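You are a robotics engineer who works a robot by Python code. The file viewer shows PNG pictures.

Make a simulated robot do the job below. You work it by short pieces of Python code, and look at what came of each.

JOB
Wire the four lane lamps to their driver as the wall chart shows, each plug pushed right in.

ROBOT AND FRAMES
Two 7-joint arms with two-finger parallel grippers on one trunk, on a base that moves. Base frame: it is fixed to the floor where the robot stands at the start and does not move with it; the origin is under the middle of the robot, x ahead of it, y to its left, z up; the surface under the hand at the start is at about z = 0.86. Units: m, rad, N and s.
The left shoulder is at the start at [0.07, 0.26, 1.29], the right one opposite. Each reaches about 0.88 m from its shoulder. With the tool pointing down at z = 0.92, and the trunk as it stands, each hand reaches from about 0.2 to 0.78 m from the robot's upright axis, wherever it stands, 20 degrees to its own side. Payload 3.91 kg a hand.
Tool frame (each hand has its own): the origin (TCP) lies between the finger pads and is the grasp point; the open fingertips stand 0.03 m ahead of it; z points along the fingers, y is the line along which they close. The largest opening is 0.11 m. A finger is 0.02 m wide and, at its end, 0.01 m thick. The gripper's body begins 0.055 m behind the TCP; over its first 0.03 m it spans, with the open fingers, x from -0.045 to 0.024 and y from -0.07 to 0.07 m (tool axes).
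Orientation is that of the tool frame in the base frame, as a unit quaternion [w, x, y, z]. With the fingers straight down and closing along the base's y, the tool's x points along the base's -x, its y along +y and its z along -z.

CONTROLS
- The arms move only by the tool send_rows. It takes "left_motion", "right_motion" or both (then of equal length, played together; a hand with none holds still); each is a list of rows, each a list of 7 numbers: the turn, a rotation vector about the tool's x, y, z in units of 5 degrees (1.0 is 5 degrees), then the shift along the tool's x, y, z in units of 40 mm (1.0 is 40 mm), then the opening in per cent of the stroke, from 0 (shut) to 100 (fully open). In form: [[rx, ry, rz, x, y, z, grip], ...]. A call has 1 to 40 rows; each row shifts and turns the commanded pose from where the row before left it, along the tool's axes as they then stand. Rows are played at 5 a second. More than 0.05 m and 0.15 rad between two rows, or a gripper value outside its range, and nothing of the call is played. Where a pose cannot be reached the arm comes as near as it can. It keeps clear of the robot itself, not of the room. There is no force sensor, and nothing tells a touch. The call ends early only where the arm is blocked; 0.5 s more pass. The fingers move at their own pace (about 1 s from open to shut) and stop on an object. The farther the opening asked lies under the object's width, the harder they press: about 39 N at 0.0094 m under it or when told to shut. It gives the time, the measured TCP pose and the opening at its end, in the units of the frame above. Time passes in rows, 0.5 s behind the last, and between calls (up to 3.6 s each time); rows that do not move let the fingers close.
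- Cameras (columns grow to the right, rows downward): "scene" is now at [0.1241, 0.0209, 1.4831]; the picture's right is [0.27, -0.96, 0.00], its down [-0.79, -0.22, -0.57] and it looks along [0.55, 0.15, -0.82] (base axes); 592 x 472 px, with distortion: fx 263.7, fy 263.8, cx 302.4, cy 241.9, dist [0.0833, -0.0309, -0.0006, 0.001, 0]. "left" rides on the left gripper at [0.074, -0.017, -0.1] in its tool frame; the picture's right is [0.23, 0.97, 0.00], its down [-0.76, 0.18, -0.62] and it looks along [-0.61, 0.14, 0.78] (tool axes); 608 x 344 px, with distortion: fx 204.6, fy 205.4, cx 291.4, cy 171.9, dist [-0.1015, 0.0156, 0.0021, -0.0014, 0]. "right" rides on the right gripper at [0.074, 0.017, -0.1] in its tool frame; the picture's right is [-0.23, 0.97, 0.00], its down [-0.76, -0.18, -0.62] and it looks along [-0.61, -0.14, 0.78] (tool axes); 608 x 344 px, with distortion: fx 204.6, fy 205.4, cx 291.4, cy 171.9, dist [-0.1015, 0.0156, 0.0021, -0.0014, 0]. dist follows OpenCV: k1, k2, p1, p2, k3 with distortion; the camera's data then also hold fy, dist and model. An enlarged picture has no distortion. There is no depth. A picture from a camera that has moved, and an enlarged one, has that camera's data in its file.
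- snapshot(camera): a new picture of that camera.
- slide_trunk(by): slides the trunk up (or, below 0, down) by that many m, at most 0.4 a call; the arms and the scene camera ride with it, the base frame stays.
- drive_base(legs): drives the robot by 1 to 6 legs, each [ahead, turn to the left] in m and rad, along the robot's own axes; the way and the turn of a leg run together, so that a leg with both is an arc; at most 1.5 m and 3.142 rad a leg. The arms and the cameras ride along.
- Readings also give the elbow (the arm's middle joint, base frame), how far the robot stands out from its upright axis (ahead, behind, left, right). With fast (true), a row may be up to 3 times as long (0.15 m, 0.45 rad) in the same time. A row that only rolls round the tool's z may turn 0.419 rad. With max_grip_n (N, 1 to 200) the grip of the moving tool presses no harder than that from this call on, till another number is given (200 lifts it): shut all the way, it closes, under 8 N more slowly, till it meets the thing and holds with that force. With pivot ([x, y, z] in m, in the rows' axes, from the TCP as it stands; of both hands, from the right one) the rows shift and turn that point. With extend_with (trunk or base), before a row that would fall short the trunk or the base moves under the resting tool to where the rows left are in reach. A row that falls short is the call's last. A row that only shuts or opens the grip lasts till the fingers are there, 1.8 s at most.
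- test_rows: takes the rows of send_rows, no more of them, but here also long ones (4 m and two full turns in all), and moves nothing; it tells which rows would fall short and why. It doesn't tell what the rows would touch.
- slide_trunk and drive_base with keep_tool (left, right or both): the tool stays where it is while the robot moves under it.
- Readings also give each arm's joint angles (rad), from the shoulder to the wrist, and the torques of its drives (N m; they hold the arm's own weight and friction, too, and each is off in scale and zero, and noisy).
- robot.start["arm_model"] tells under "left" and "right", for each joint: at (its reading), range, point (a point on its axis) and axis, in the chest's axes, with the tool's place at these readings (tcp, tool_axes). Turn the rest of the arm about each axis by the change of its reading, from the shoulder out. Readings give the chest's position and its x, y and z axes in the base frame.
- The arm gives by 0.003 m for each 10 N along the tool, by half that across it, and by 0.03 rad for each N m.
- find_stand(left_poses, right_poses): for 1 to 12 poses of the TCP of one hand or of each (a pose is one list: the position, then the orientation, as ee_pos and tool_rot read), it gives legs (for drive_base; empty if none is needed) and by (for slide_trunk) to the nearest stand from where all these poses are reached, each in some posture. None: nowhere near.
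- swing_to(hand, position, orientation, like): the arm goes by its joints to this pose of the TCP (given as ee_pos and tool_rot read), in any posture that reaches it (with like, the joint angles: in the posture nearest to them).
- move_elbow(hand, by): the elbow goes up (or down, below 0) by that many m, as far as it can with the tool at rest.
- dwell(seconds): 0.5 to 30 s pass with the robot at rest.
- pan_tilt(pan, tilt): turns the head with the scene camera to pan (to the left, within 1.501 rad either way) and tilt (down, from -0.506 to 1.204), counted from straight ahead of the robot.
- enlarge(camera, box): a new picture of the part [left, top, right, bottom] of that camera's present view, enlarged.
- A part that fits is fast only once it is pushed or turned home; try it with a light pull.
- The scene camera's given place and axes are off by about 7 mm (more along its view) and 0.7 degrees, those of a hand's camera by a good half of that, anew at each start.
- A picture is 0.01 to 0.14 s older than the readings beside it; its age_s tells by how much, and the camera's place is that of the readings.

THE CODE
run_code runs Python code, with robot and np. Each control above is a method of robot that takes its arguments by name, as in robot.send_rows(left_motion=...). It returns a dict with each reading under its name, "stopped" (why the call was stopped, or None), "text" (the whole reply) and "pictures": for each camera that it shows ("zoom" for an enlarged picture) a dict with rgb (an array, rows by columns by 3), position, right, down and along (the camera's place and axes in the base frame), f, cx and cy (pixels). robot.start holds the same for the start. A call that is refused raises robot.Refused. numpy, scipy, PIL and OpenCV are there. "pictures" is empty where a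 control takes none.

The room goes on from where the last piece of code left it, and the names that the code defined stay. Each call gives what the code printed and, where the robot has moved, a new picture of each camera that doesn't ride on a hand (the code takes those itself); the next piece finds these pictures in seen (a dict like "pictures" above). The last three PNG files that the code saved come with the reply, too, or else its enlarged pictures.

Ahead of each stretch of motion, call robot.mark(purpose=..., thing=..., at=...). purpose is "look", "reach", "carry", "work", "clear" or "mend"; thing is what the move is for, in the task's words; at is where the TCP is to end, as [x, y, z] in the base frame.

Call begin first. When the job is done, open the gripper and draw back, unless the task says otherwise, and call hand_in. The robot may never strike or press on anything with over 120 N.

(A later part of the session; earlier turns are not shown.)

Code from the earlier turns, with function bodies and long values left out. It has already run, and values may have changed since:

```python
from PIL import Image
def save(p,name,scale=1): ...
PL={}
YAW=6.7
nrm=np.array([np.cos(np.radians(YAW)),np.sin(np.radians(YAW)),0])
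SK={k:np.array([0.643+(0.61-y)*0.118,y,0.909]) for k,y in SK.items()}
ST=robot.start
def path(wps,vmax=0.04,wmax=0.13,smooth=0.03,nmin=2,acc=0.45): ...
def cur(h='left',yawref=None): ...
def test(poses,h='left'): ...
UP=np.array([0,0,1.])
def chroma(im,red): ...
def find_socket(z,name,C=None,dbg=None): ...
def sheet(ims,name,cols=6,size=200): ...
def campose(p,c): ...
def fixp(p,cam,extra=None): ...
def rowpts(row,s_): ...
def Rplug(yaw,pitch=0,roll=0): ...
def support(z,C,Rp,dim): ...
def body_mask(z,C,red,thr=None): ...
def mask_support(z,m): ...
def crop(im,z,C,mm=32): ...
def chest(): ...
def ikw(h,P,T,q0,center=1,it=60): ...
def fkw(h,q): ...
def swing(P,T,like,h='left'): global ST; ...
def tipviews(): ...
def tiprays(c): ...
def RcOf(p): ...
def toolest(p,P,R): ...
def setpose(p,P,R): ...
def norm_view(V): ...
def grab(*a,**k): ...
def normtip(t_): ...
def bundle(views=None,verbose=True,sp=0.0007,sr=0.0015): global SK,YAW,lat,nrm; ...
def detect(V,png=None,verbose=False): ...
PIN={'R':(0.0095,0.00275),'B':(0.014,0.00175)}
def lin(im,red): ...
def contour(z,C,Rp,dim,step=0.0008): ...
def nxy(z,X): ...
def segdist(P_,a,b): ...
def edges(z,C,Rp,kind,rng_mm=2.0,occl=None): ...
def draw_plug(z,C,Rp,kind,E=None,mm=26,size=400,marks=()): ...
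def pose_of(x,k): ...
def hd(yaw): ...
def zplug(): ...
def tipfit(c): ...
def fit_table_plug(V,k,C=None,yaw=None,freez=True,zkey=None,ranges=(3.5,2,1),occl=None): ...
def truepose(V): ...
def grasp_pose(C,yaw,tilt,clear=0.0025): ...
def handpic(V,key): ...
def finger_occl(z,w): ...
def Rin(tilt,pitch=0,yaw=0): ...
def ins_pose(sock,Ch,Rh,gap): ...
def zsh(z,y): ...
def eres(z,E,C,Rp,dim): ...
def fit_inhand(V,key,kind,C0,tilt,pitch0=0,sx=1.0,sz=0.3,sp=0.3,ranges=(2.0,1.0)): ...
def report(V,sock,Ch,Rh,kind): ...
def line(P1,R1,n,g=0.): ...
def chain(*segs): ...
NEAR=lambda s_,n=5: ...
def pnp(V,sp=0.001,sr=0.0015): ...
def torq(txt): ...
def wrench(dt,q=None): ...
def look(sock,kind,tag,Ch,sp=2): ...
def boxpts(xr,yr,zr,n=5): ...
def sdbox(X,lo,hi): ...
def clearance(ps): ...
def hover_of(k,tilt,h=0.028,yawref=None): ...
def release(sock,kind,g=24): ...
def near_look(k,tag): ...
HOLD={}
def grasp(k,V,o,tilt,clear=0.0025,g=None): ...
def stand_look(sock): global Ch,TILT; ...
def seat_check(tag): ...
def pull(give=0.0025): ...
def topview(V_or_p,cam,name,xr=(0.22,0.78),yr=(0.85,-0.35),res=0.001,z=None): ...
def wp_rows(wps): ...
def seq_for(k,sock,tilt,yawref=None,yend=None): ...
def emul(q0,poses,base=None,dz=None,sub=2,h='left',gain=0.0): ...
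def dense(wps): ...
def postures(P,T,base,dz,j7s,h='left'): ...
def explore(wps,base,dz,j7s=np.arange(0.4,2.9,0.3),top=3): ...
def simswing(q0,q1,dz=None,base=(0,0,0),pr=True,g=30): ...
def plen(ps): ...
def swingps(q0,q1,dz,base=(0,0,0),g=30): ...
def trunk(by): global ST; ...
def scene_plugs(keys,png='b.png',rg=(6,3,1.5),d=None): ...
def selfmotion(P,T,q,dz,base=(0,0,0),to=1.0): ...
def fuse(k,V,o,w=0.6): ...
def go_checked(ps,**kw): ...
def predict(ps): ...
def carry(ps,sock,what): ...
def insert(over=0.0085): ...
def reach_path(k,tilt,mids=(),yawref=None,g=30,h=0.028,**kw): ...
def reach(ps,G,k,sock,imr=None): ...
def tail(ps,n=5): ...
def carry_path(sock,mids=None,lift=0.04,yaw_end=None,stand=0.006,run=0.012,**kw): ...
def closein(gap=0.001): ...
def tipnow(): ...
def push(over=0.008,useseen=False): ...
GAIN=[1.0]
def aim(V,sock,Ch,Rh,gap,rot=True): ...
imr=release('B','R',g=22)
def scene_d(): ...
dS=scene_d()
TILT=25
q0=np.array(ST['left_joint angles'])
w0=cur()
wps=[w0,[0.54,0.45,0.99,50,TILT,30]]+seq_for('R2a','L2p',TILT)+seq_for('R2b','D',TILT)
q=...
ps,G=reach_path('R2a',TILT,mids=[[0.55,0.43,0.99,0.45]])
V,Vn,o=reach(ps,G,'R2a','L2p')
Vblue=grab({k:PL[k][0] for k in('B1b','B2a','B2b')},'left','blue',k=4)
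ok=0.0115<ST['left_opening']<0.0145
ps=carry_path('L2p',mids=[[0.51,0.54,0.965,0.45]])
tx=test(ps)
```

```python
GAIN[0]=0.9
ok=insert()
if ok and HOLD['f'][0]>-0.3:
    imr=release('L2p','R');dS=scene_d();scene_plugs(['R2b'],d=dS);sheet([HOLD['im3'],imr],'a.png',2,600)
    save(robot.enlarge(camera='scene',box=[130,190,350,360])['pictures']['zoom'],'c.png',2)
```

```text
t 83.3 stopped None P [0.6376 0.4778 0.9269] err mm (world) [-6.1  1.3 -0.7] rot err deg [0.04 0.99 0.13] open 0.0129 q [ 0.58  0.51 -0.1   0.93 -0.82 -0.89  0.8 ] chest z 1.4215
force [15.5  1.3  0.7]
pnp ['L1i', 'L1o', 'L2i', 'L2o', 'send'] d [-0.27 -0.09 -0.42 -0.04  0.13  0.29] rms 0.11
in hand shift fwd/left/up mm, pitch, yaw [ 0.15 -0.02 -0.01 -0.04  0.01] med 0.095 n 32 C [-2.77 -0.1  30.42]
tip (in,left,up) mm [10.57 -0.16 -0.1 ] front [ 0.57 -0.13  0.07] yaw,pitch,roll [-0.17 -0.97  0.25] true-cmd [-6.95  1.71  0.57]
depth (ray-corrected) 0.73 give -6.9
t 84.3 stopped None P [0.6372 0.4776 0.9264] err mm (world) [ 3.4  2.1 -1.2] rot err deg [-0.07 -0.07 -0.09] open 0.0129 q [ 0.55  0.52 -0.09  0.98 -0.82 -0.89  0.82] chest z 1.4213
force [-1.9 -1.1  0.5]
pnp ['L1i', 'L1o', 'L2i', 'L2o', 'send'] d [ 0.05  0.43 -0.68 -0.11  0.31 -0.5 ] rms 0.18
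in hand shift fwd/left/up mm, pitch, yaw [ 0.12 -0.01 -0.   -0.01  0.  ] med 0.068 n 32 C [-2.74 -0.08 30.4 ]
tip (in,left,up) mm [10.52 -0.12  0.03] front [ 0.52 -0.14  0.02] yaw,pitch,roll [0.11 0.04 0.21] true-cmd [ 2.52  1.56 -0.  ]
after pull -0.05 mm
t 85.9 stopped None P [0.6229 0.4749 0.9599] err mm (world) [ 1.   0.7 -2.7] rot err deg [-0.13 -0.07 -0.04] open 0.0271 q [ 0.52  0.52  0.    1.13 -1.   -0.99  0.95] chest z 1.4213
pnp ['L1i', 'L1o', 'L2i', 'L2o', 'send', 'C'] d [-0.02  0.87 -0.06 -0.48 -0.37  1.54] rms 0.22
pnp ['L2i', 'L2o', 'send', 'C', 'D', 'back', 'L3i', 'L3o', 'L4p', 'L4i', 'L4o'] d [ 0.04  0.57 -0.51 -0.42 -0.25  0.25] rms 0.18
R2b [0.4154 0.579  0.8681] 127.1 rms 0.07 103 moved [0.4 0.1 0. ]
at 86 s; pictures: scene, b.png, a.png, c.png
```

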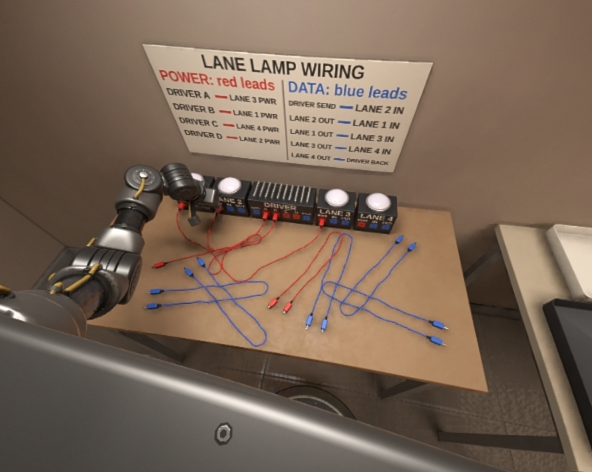

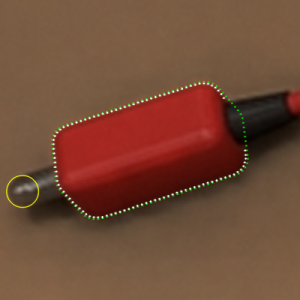

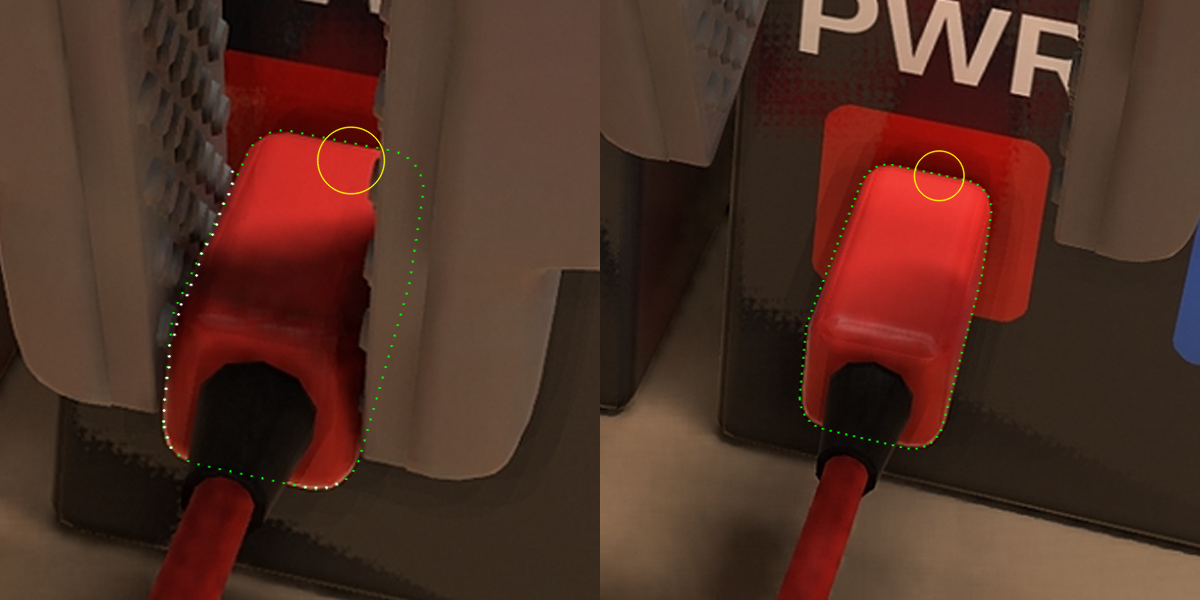

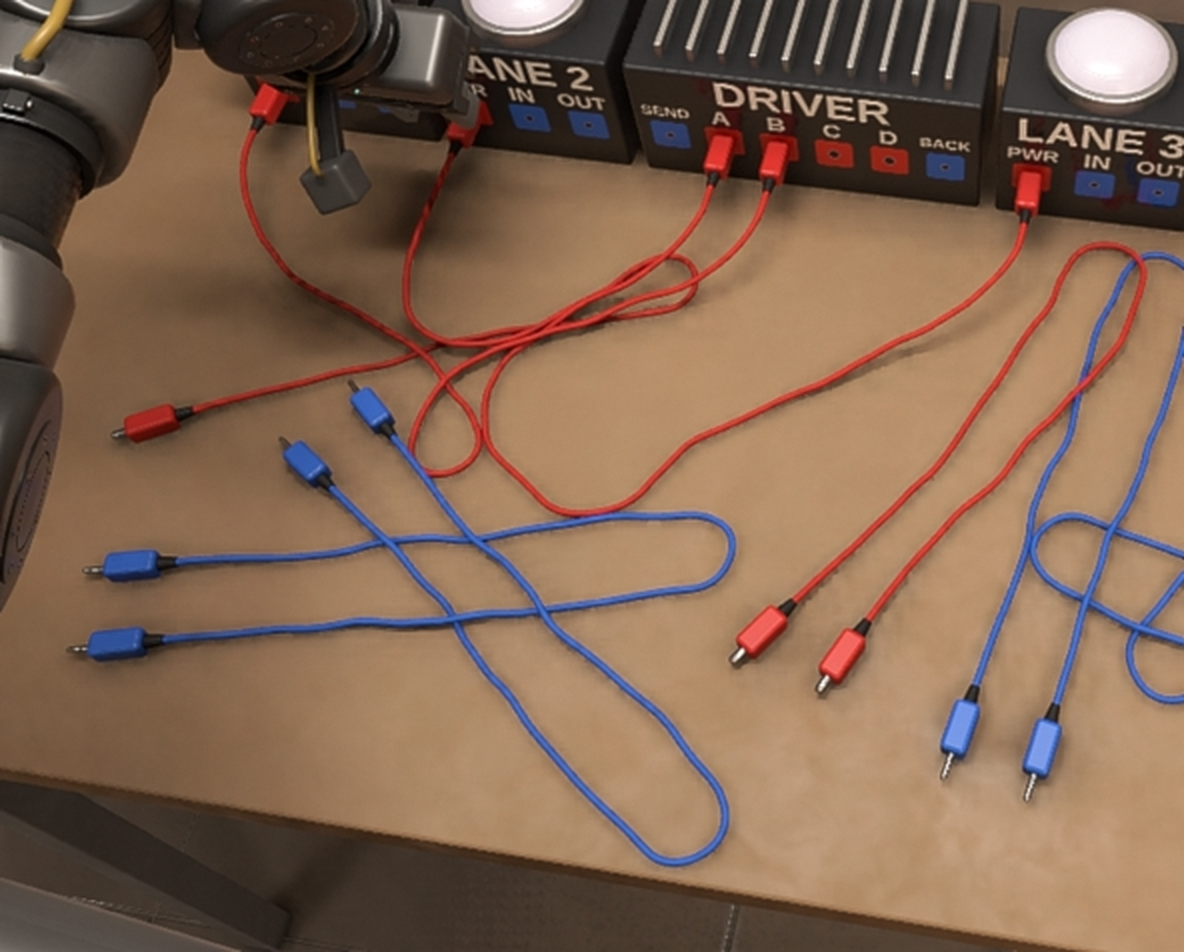

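```python
ps,G=reach_path('R2b',TILT,mids=[[0.52,0.51,0.965,0.5]]);tx=test(ps);print(len(ps),clearance(ps),tx);predict(ps)
assert tx.startswith('every')
V,Vn,o=reach(ps,G,'R2b','D')
```

```text
18 clear mm: body 59 fingers 25 body-table 93 every row is in reach
emul err 0.0000 marg 0.14 j6 smin 0.077 elbow z 1.09 end [ 0.24  0.41  0.22  1.35 -0.32 -1.84  2.18]
t 89.9 stopped None P [0.4323 0.5617 0.9206] err mm (world) [1.3 3.3 0.7] rot err deg [0.18 0.05 0.28] open 0.0326 q [ 0.24  0.42  0.19  1.35 -0.23 -1.83  2.11] chest z 1.4213
R2b free z [0.4164 0.5815 0.8679] dz mm -0.21 126.75 rms 0.051 86 moved [ 1.   2.6 -0.2]
true-cmd [1.19 3.02 0.9 ]
at 90 s; pictures: scene, a.png, l.png
```

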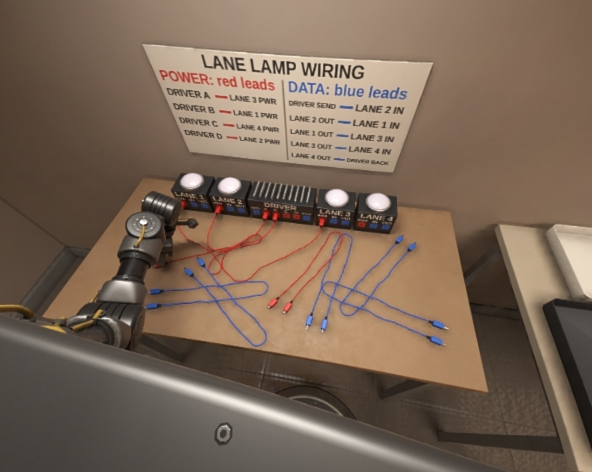

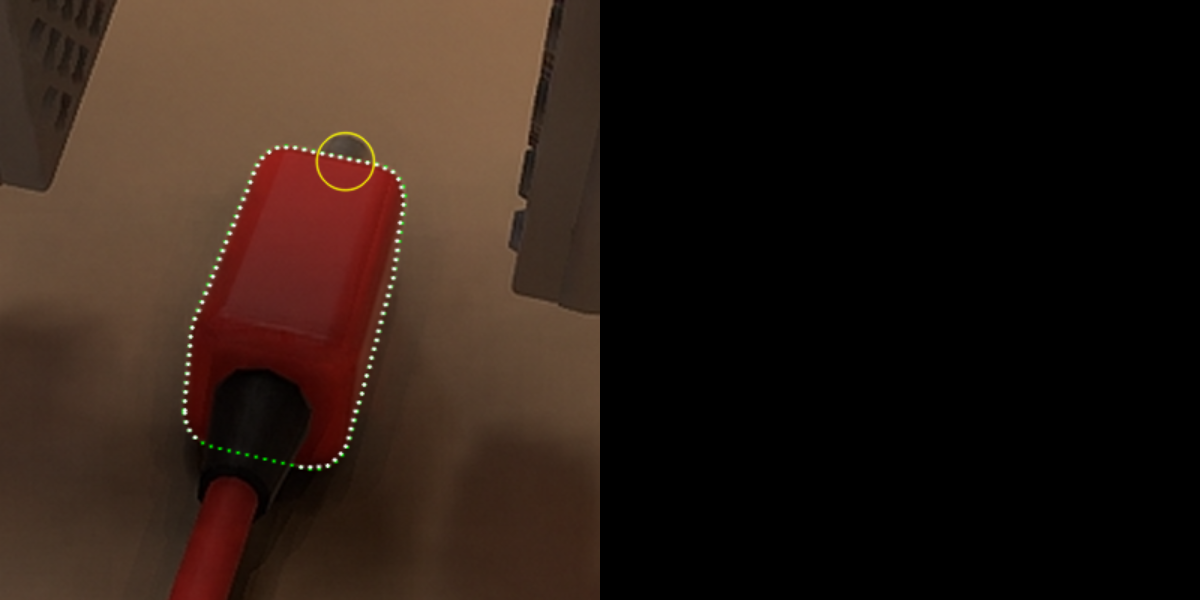

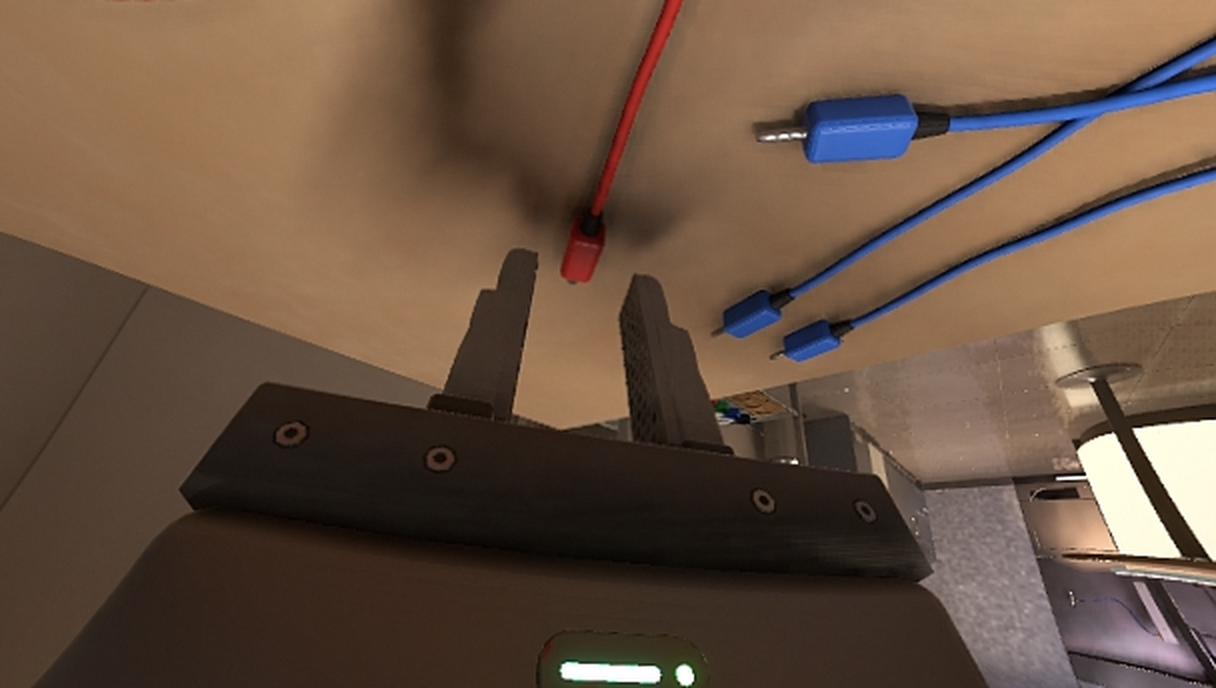

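```python
Vblue2=grab({k:PL[k][0] for k in('B1b','B2a','B2b')},'left','blue',k=4);Vblue2['d']=V['d']
im=grasp('R2b',V,fuse('R2b',V,o,0.45),TILT,clear=0.002)
ok=0.0115<ST['left_opening']<0.0145
OFF=np.array([0.0005,0.0013,-0.0002])
ps=carry_path('D',mids=[[0.485,0.51,0.975,0.3],[0.555,0.38,0.985,0.7],[0.595,0.25,0.975,0.95]],vmax=0.032);tail(ps,6);tx=test(ps);print(len(ps),clearance(ps),tx);predict(ps)
assert ok and tx.startswith('every');carry(ps,'D','red')
```

```text
range seen-prior mm 1.01
t 91.8 stopped None P [0.425  0.5684 0.8937] err mm (world) [1.2 1.4 0.5] rot err deg [-0.05 -0.01  0.09] open 0.0129 q [ 0.22  0.44  0.17  1.27 -0.21 -1.74  2.12] chest z 1.4213
C0 [-1.7  -0.38 29.53]
in hand shift fwd/left/up mm, pitch, yaw [ 1.   -0.    0.37 -0.01 -0.03] med 0.054 n 45 C [-2.76 -0.   29.62]
[(-47, 55, 45, 12), (-42, 27, 34, 10), (-35, 4, 20, 8), (-21, 0, 5, 6), (-12, 0, 0, 6), (-5, 0, 0, 6)]
24 clear mm: body 41 fingers 24 body-table 77 every row is in reach
emul err 0.0002 marg 0.16 j6 smin 0.071 elbow z 1.08 end [ 0.6   0.21 -0.53  1.18 -0.62 -1.17  1.18]
t 97.0 stopped None P [0.6495 0.1991 0.9278] err mm (world) [1.6 2.2 0.7] rot err deg [ 0.21  0.03 -0.09] open 0.0129 q [ 0.61  0.22 -0.54  1.18 -0.65 -1.15  1.22] chest z 1.4221
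pnp ['L2i', 'L2o', 'send', 'back', 'L3i', 'L3o', 'L4p'] d [-0.01 -0.53 -0.07  0.16  0.66 -0.51] rms 0.32
in hand shift fwd/left/up mm, pitch, yaw [ 0.03 -0.05 -0.03  0.25  0.01] med 0.063 n 36 C [-2.78 -0.05 29.66]
tip (in,left,up) mm [-6.06  0.28  0.84] front [-16.06   0.27   0.8 ] yaw,pitch,roll [ 0.05  0.18 -0.24] true-cmd [0.57 1.64 0.61]
at 97 s; pictures: scene, a.png, l.png
```

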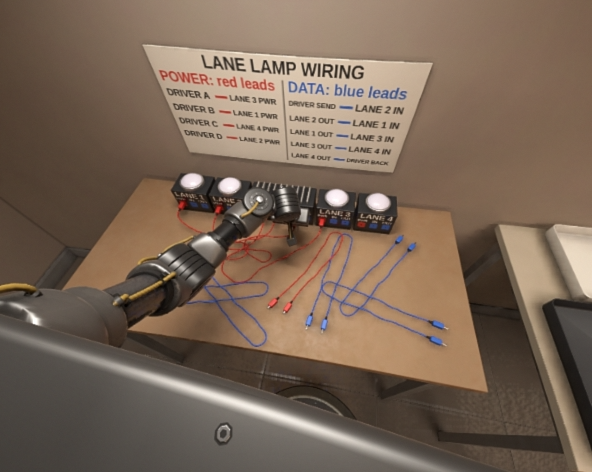

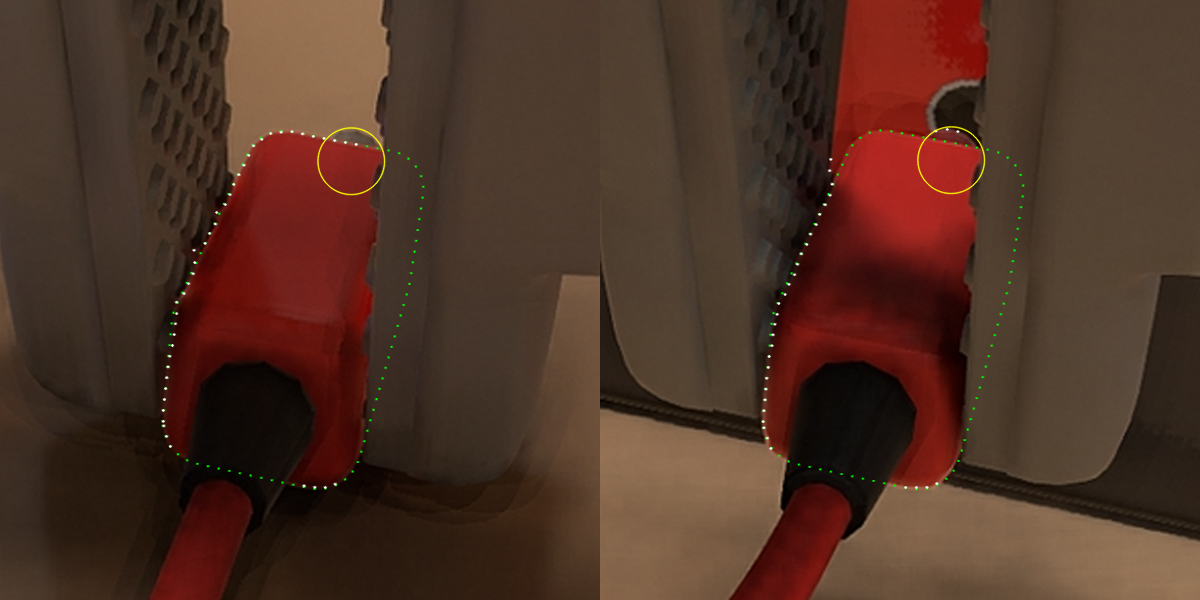

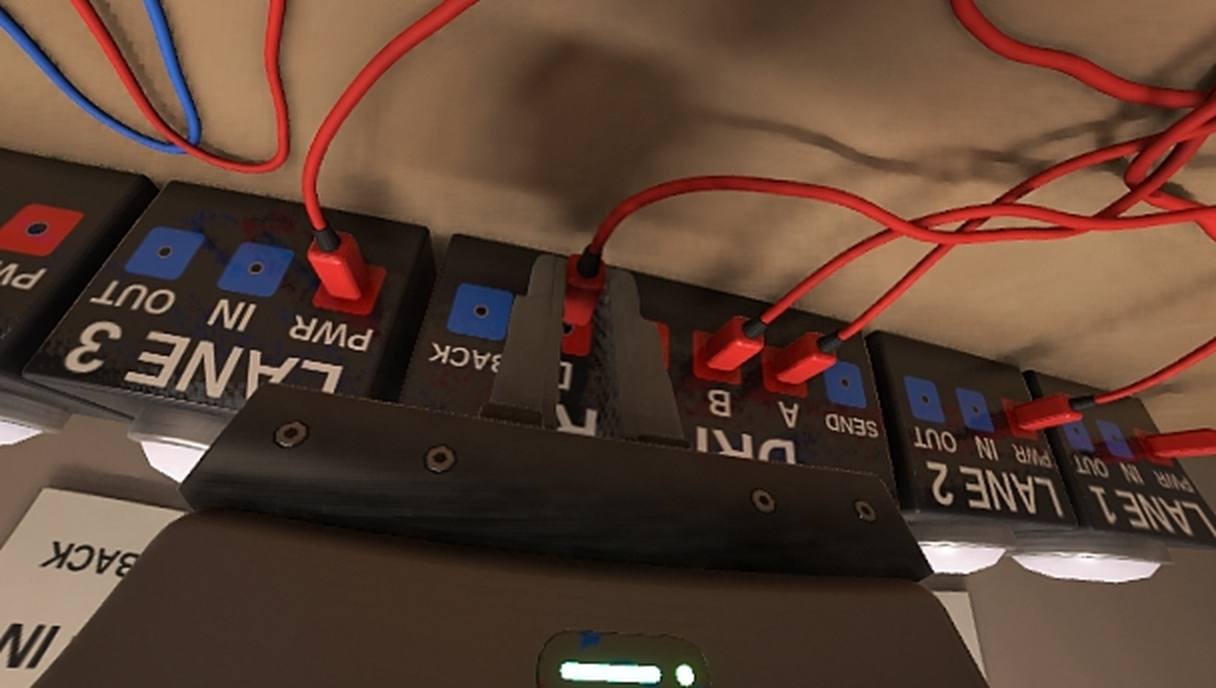

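```python
def finish(sock,nextkeys=(),box=(130,190,350,360),g=22):
    global dS,imr
    ok=insert()
    if ok and HOLD['f'][0]>-0.3:
        imr=release(sock,HOLD['kind'],g);dS=scene_d()
        if nextkeys: scene_plugs(list(nextkeys),d=dS)
        sheet([HOLD['im3'],imr],'a.png',2,600);save(robot.enlarge(camera='scene',box=list(box))['pictures']['zoom'],'c.png',2)
    else: print('NOT RELEASED')
finish('D')
```

```text
t 99.2 stopped None P [0.666  0.1984 0.9259] err mm (world) [-6.4 -0.6 -0.5] rot err deg [0.17 0.41 0.22] open 0.0129 q [ 0.67  0.2  -0.56  1.05 -0.62 -1.1   1.17] chest z 1.4223
force [13.  -1.2  1. ]
pnp ['L2i', 'L2o', 'send', 'back', 'L3i', 'L3o'] d [ 0.61  0.68 -0.02 -0.46  1.19  0.42] rms 0.18
in hand shift fwd/left/up mm, pitch, yaw [-0.09 -0.02 -0.03  0.07  0.01] med 0.082 n 32 C [-2.67 -0.02 29.61]
tip (in,left,up) mm [11.07 -0.12 -0.5 ] front [ 1.07 -0.09 -0.44] yaw,pitch,roll [-0.18 -0.35  0.09] true-cmd [-6.59  1.55  0.3 ]
depth (ray-corrected) 0.12 give -6.6
t 100.2 stopped None P [0.6657 0.1983 0.9256] err mm (world) [ 2.9  0.2 -0.8] rot err deg [-0.08 -0.18  0.04] open 0.0129 q [ 0.65  0.22 -0.57  1.09 -0.61 -1.12  1.18] chest z 1.4222
force [-1.9 -1.9 -1. ]
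pnp ['L2i', 'L2o', 'send', 'back', 'L3i', 'L3o'] d [ 0.3   0.3  -0.15 -0.17  0.64 -0.22] rms 0.17
in hand shift fwd/left/up mm, pitch, yaw [-0.12 -0.02 -0.04  0.07  0.01] med 0.092 n 32 C [-2.64 -0.02 29.6 ]
tip (in,left,up) mm [11.03 -0.1  -0.42] front [ 1.03 -0.1  -0.47] yaw,pitch,roll [0.   0.31 0.22] true-cmd [ 2.69  1.4  -0.05]
after pull -0.03 mm
t 101.7 stopped None P [0.6514 0.1982 0.9601] err mm (world) [ 0.5  1.4 -1.3] rot err deg [-0.23 -0.18 -0.02] open 0.0239 q [ 0.61  0.2  -0.44  1.25 -0.75 -1.26  1.23] chest z 1.4229
pnp ['L2i', 'L2o', 'send', 'back', 'L3i', 'L3o', 'L4p'] d [ 0.75  0.17 -0.05  0.08 -0.77  0.33] rms 0.23
pnp ['L1i', 'L1o', 'L3i', 'L3o', 'L4p', 'L4i', 'L4o'] d [ 0.12  0.56 -0.47 -0.4  -0.35  0.23] rms 0.16
at 102 s; pictures: scene, a.png, c.png
```

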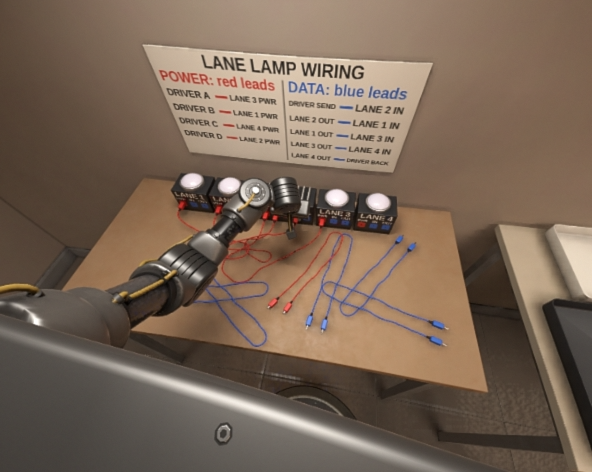

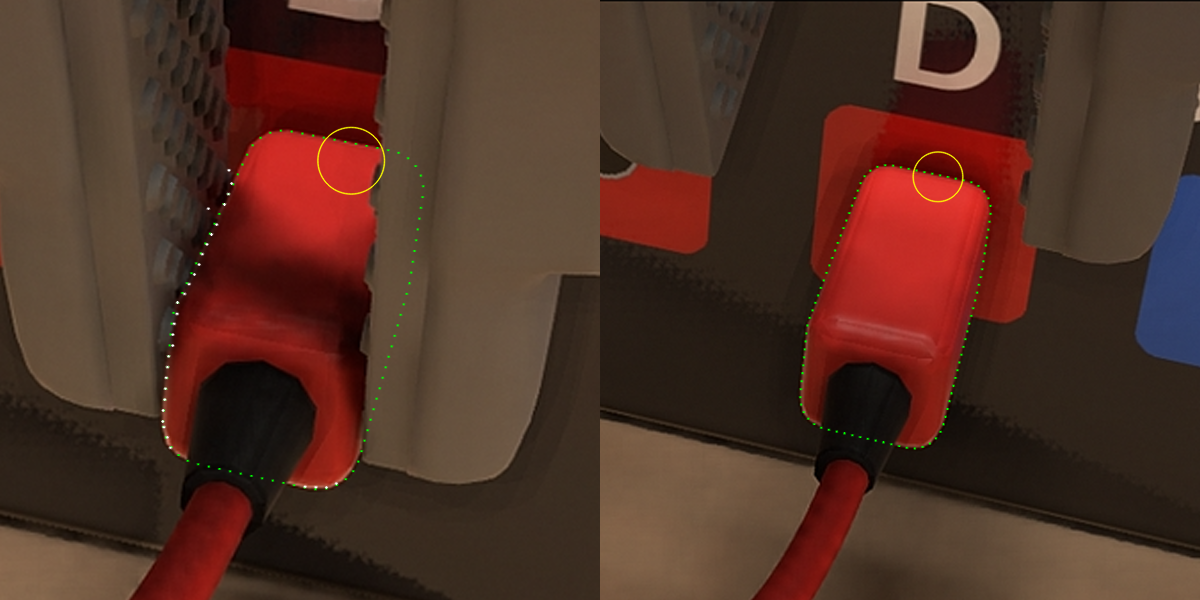

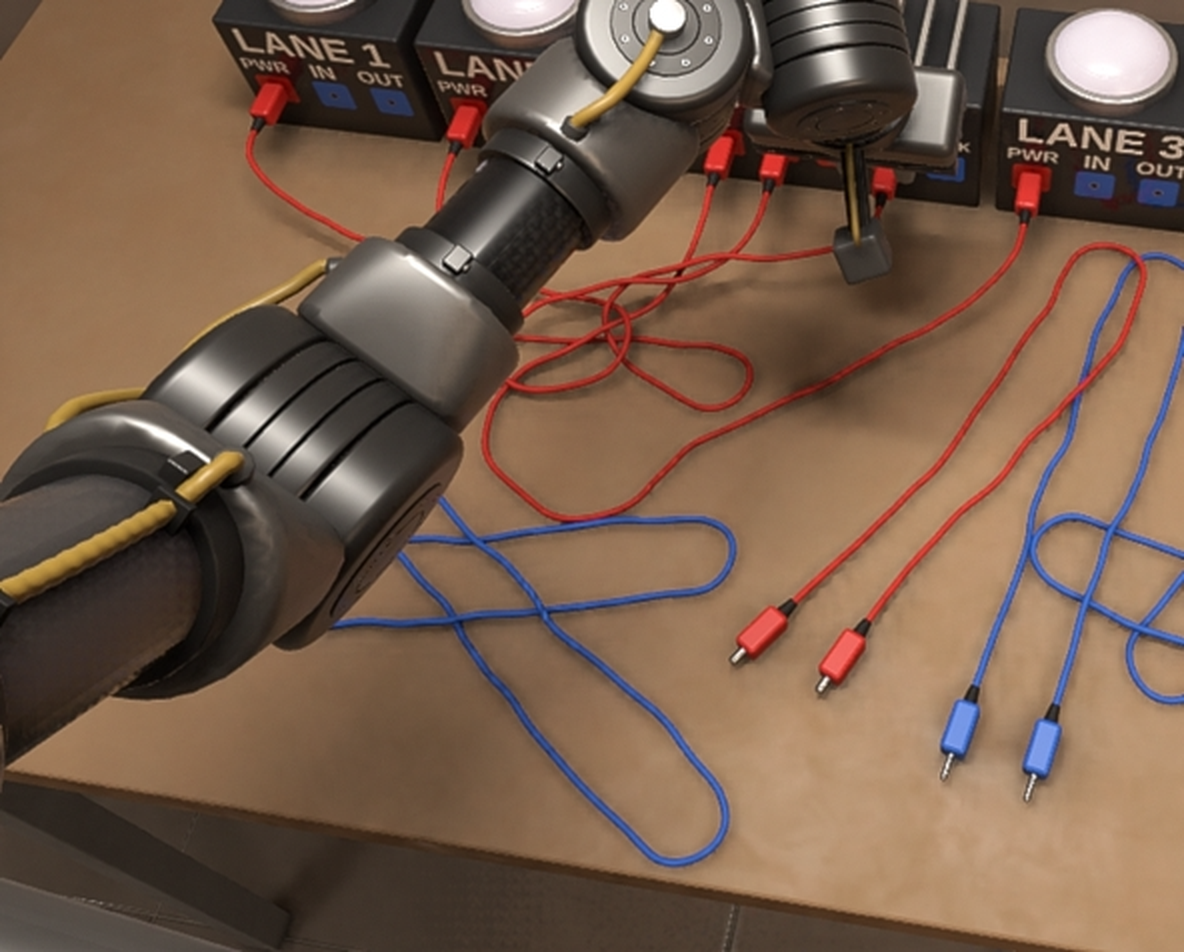

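```python
def lin(im,red):
    f=im.astype(np.float32)
    return f[...,0]-1.35*f[...,1] if red else 1.6*(f[...,2]-0.9*f[...,0])+4
ims=[]
for VV in(Vblue,Vblue2):
    for k in('B1b','B2a'):
        o=fit_table_plug(VV,k,freez=True,ranges=(4,2,1));print(k,o[0],round(o[1],2),round(o[2],3),o[4])
        z=fixp(VV['z'][k],'left',VV['d']);ims.append(draw_plug(z,o[0]+hd(o[1])*0,Rplug(o[1]),'B',edges(z,o[0],Rplug(o[1]),'B',1),mm=36,size=600))
sheet(ims,'a.png',2,600)
q0=np.array(ST['left_joint angles']);w0=cur()
wps=[w0,[0.56,0.33,0.99,25,TILT,30]]+seq_for('B1a','send',TILT)+seq_for('B1b','L2i',TILT)+seq_for('B2a','L2o',TILT)+seq_for('B2b','L1i',TILT)
q=q0
for a,b in zip(wps[:-1],wps[1:]):
    o_,w,m,sm=emul(q,dense([a,b]));q=o_[-1,:7];print(np.round(b[:4],2),o_[-1].round(2),round(w,4),m.min().round(2),round(sm,3))
```

```text
B1b [0.4128 0.4772 0.8678] 62.79 0.148 124
B2a [0.3291 0.5416 0.8666] 110.01 0.079 104
B1b [0.4146 0.4778 0.8685] 62.85 0.112 107
B2a [0.3313 0.5423 0.8674] 110.25 0.066 95
[ 0.56  0.33  0.99 25.  ] [ 0.33  0.13  0.17  1.67 -1.03 -1.61  1.27  1.08] 0.0 0.39 0.062
[ 0.44  0.43  0.94 57.31] [ 0.03  0.28  0.22  1.82 -0.84 -1.62  1.64  1.06] 0.0001 0.38 0.062
[ 0.45  0.44  0.89 57.31] [ 0.04  0.47 -0.04  1.66 -0.73 -1.43  1.81  1.09] 0.0 0.4 0.062
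[ 0.45  0.44  0.94 57.31] [ 0.05  0.3   0.24  1.79 -0.89 -1.61  1.66  1.07] 0.0 0.4 0.061
[0.6  0.34 0.94 5.83] [ 0.44  0.41 -0.22  1.38 -0.95 -1.12  1.23  1.12] 0.0001 0.41 0.054
[0.66 0.34 0.93 5.83] [ 0.6   0.39 -0.35  1.08 -0.75 -0.99  1.06  1.15] 0.0 0.54 0.086
[0.64 0.34 0.96 5.83] [ 0.55  0.39 -0.21  1.26 -0.97 -1.13  1.19  1.14] 0.0 0.49 0.089
[ 0.4   0.45  0.94 63.21] [-0.02  0.22  0.39  1.89 -1.01 -1.67  1.74  1.06] 0.0001 0.34 0.049
[ 0.41  0.46  0.89 63.21] [-0.04  0.47  0.07  1.73 -0.91 -1.46  2.01  1.09] 0.0 0.36 0.052
[ 0.41  0.46  0.94 63.21] [ 0.    0.23  0.42  1.85 -1.08 -1.66  1.78  1.06] 0.0 0.35 0.051
[0.59 0.43 0.94 5.83] [ 0.42  0.55 -0.14  1.3  -0.99 -0.96  1.16  1.14] 0.0001 0.32 0.043
[0.65 0.44 0.93 5.83] [ 0.6   0.51 -0.25  0.98 -0.81 -0.87  0.96  1.16] 0.0001 0.5 0.097
[0.63 0.44 0.96 5.83] [ 0.55  0.53 -0.15  1.17 -1.01 -0.97  1.12  1.16] 0.0 0.46 0.1
[  0.34   0.51   0.94 110.47] [-0.01  0.2   0.54  1.82 -0.79 -1.94  2.13  1.05] 0.0001 0.07 0.055
[  0.34   0.53   0.89 110.47] [-0.05  0.29  0.43  1.67 -0.79 -1.77  2.28  1.06] 0.0001 0.09 0.094
[  0.34   0.53   0.94 110.47] [-0.01  0.21  0.57  1.81 -0.8  -1.92  2.12  1.06] 0.0 0.09 0.095
[0.6  0.39 0.94 5.83] [ 0.45  0.54 -0.26  1.34 -0.99 -0.98  1.28  1.14] 0.0002 0.09 0.05
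[0.65 0.4  0.93 5.83] [ 0.62  0.49 -0.37  1.03 -0.81 -0.88  1.08  1.16] 0.0001 0.5 0.098
[0.63 0.4  0.96 5.83] [ 0.57  0.51 -0.26  1.22 -1.02 -0.99  1.24  1.16] 0.0 0.45 0.1
[  0.3    0.5    0.94 111.46] [-0.04  0.06  0.71  1.93 -1.01 -1.98  2.19  1.05] 0.0002 0.03 0.042
[  0.29   0.51   0.89 111.46] [-0.1   0.18  0.59  1.78 -1.05 -1.83  2.4   1.05] 0.0001 0.04 0.079
[  0.29   0.51   0.94 111.46] [-0.03  0.07  0.74  1.92 -1.03 -1.96  2.17  1.05] 0.0 0.04 0.081
[0.58 0.57 0.94 5.83] [ 0.47  0.74 -0.14  1.01 -0.96 -0.67  0.97  1.19] 0.0002 0.05 0.042
[0.64 0.57 0.93 5.83] [ 0.74  0.64 -0.26  0.57 -0.8  -0.59  0.69  1.22] 0.0002 0.52 0.05
[0.62 0.57 0.96 5.83] [ 0.63  0.71 -0.18  0.86 -0.97 -0.69  0.9   1.21] 0.0 0.5 0.056
at 102 s; pictures: a.png
```

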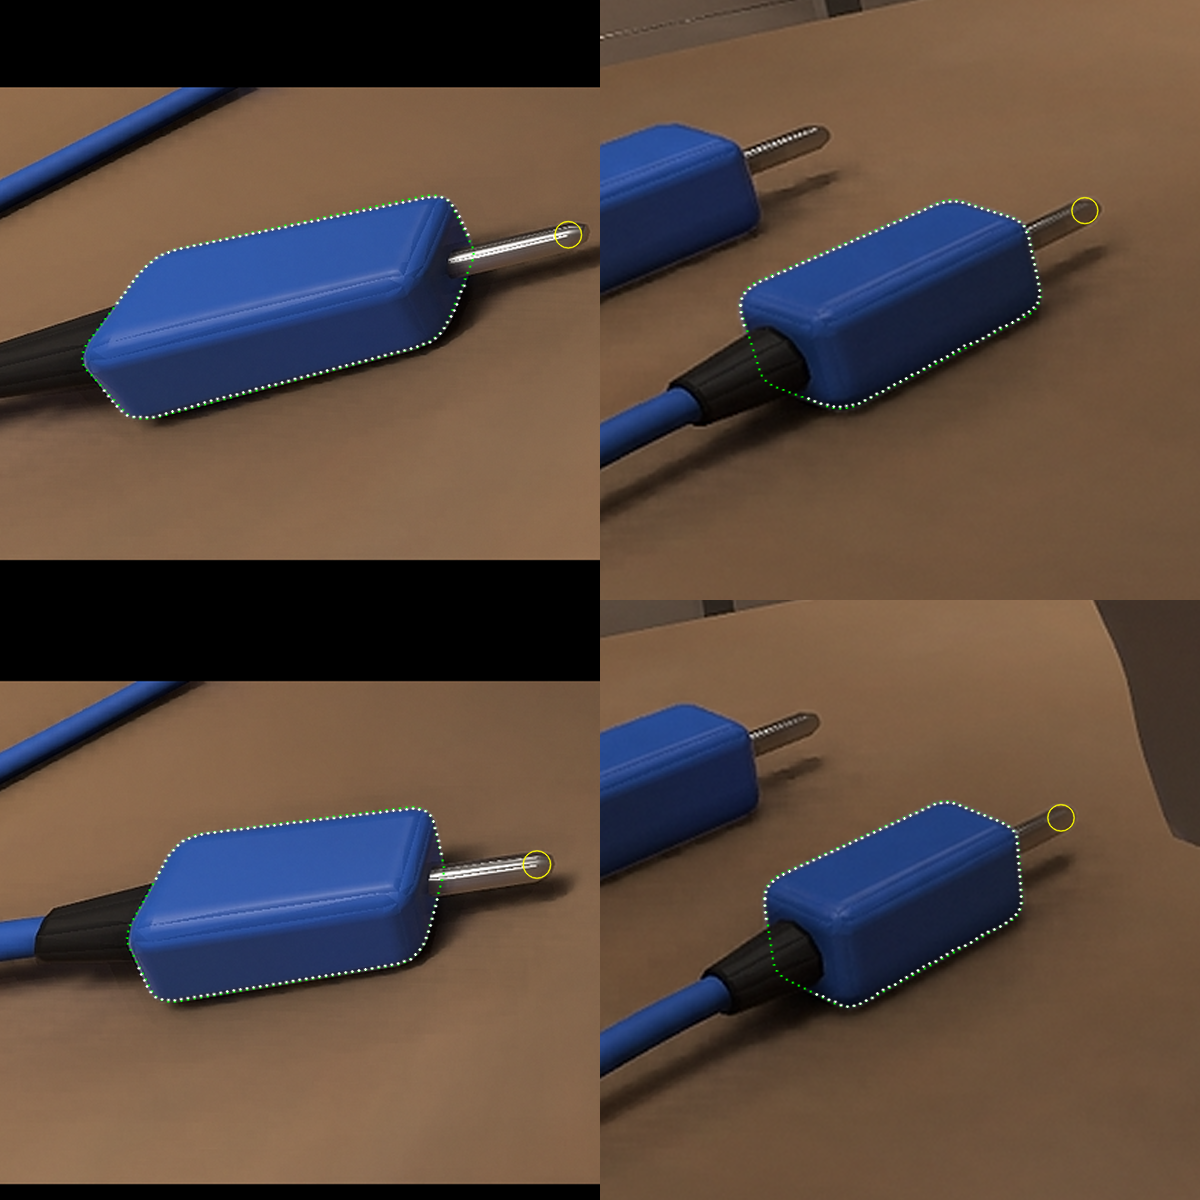

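```python
ps,G=reach_path('B1a',TILT,mids=[[0.56,0.30,0.985,0.4]],h=0.034);tx=test(ps);print(len(ps),clearance(ps),tx);predict(ps)
assert tx.startswith('every')
V,Vn,o=reach(ps,G,'B1a','send')
```

```text
11 clear mm: body 67 fingers 28 body-table 99 every row is in reach
emul err 0.0000 marg 0.36 j6 smin 0.062 elbow z 1.06 end [ 0.01  0.34  0.13  1.79 -0.78 -1.57  1.69]
t 104.4 stopped None P [0.4405 0.4354 0.9249] err mm (world) [-0.5  2.8 -0.4] rot err deg [0.36 0.04 0.05] open 0.0326 q [ 0.01  0.35  0.13  1.79 -0.74 -1.56  1.64] chest z 1.4224
pnp ['L2i', 'L2o'] d [ 0.14 -0.1   0.57 -0.11  0.28  0.17] rms 0.24
B1a free z [0.4571 0.4588 0.8673] dz mm -0.85 57.36 rms 0.154 86 moved [ 0.8  2.4 -0.8]
true-cmd [-0.13  3.19 -0.49]
at 104 s; pictures: scene, a.png, l.png
```

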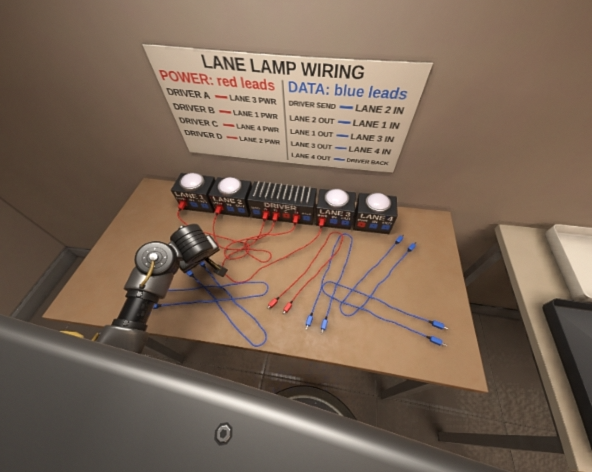

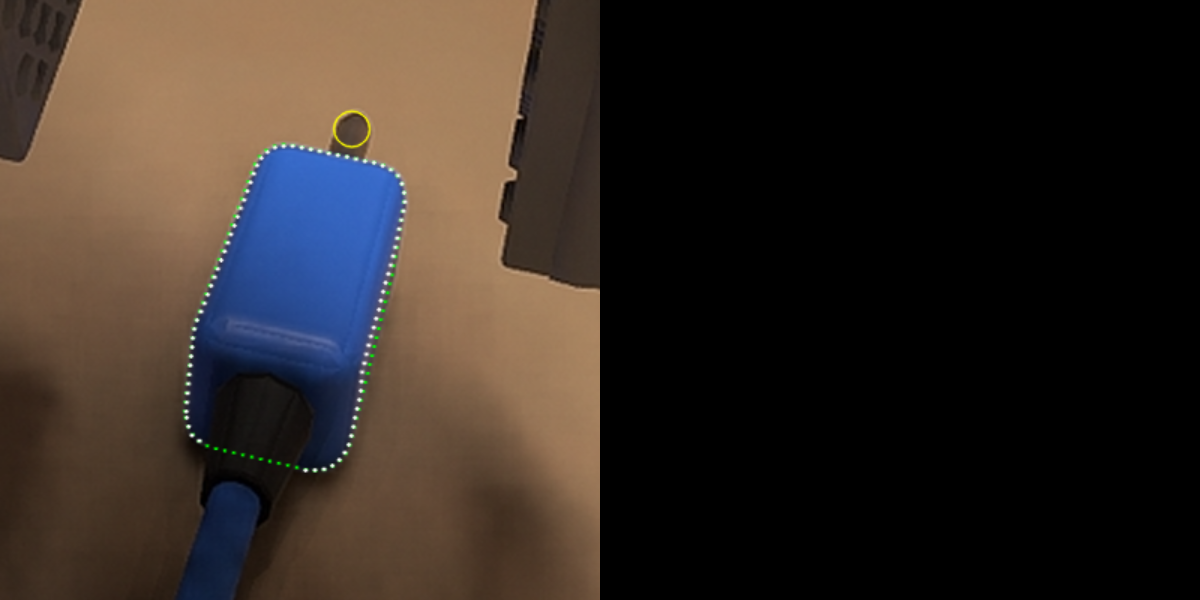

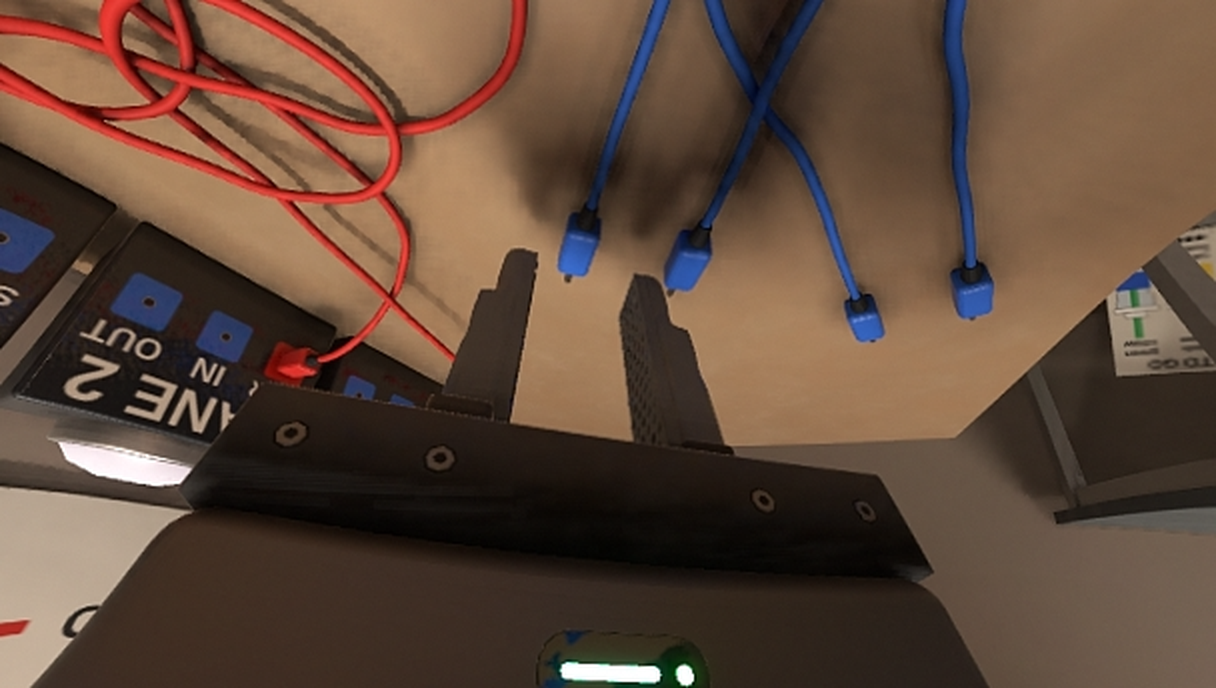

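```python
def carry_path(sock,mids=None,lift=0.04,yaw_end=None,stand=0.006,run=0.009,high=0.05,**kw):
    kind=HOLD['kind'];Pi,Ri=ins_pose(sock,HOLD['Ch'],Rin(HOLD['tilt']),PIN[kind][0]+stand);Pi=Pi-OFF;ti=HOLD['tilt'];w0=cur(yawref=kw.pop('yawref',None))
    yi=YAW if yaw_end is None else yaw_end;dy=yi-w0[3];pre=Pi-nrm*run
    wps=[w0,[w0[0],w0[1],w0[2]+lift,w0[3]+0.04*dy,ti,0]]+[[*m[:3],w0[3]+m[3]*dy,ti,0] for m in (mids or [])]+[[*(pre-nrm*0.018+UP*high),yi-0.02*dy,ti,0],[*(pre-nrm*0.005+UP*0.008),yi,ti,0],[*pre,yi,ti,0]]
    ps=path(wps,smooth=kw.pop('smooth',0.03),**kw);R_=ps[-1][1]
    return ps+[(pre+nrm*run*0.6,R_,0.),(Pi,R_,0.)]
im=grasp('B1a',V,fuse('B1a',V,o,0.5),TILT,clear=0.002)
ok=0.0115<ST['left_opening']<0.0145
OFF=np.array([0.0005,0.0016,0.0002])
ps=carry_path('send',mids=[[0.49,0.41,0.99,0.4]],lift=0.05,vmax=0.035);tail(ps,6);tx=test(ps);print(len(ps),clearance(ps),tx);predict(ps)
assert ok and tx.startswith('every');carry(ps,'send','blue')
```

```text
range seen-prior mm 2.45
t 106.5 stopped None P [0.4486 0.4441 0.8947] err mm (world) [-0.6  1.1  0.2] rot err deg [ 0.05 -0.13 -0.13] open 0.0127 q [ 0.04  0.47 -0.04  1.67 -0.74 -1.44  1.82] chest z 1.4218
pnp ['L2i', 'L2o'] d [ 0.3   0.51  0.62 -0.3   0.39 -0.17] rms 0.15
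C0 [-1.76  0.23 29.85]
in hand shift fwd/left/up mm, pitch, yaw [ 0.32 -0.14 -0.28 -0.06 -0.02] med 0.09 n 41 C [-1.94 -0.14 30.24]
[(-63, 29, 54, 17), (-39, 10, 51, 10), (-22, 0, 34, 7), (-14, 0, 10, 6), (-9, 0, 0, 6), (-4, 0, 0, 6)]
14 clear mm: body 44 fingers 28 body-table 79 every row is in reach
emul err 0.0001 marg 0.32 j5 smin 0.051 elbow z 1.06 end [ 0.48  0.35 -0.19  1.24 -0.76 -1.11  0.98]
t 109.7 stopped None P [0.6299 0.3421 0.9273] err mm (world) [ 0.1  2.4 -0.3] rot err deg [-0.05  0.12  0.32] open 0.0127 q [ 0.46  0.33 -0.14  1.25 -0.74 -1.13  0.92] chest z 1.4218
pnp ['L1i', 'L1o', 'L2i', 'L2o', 'C', 'back'] d [-0.28 -0.41 -0.31  0.16  0.44 -0.61] rms 0.24
in hand shift fwd/left/up mm, pitch, yaw [0.53 0.   0.07 0.45 0.03] med 0.083 n 36 C [-2.44 -0.14 30.4 ]
tip (in,left,up) mm [-5.76  0.73 -0.2 ] front [-19.76   0.77  -0.28] yaw,pitch,roll [-0.16  0.31  0.18] true-cmd [ 0.44  2.31 -0.18]
at 110 s; pictures: scene, a.png, l.png
```

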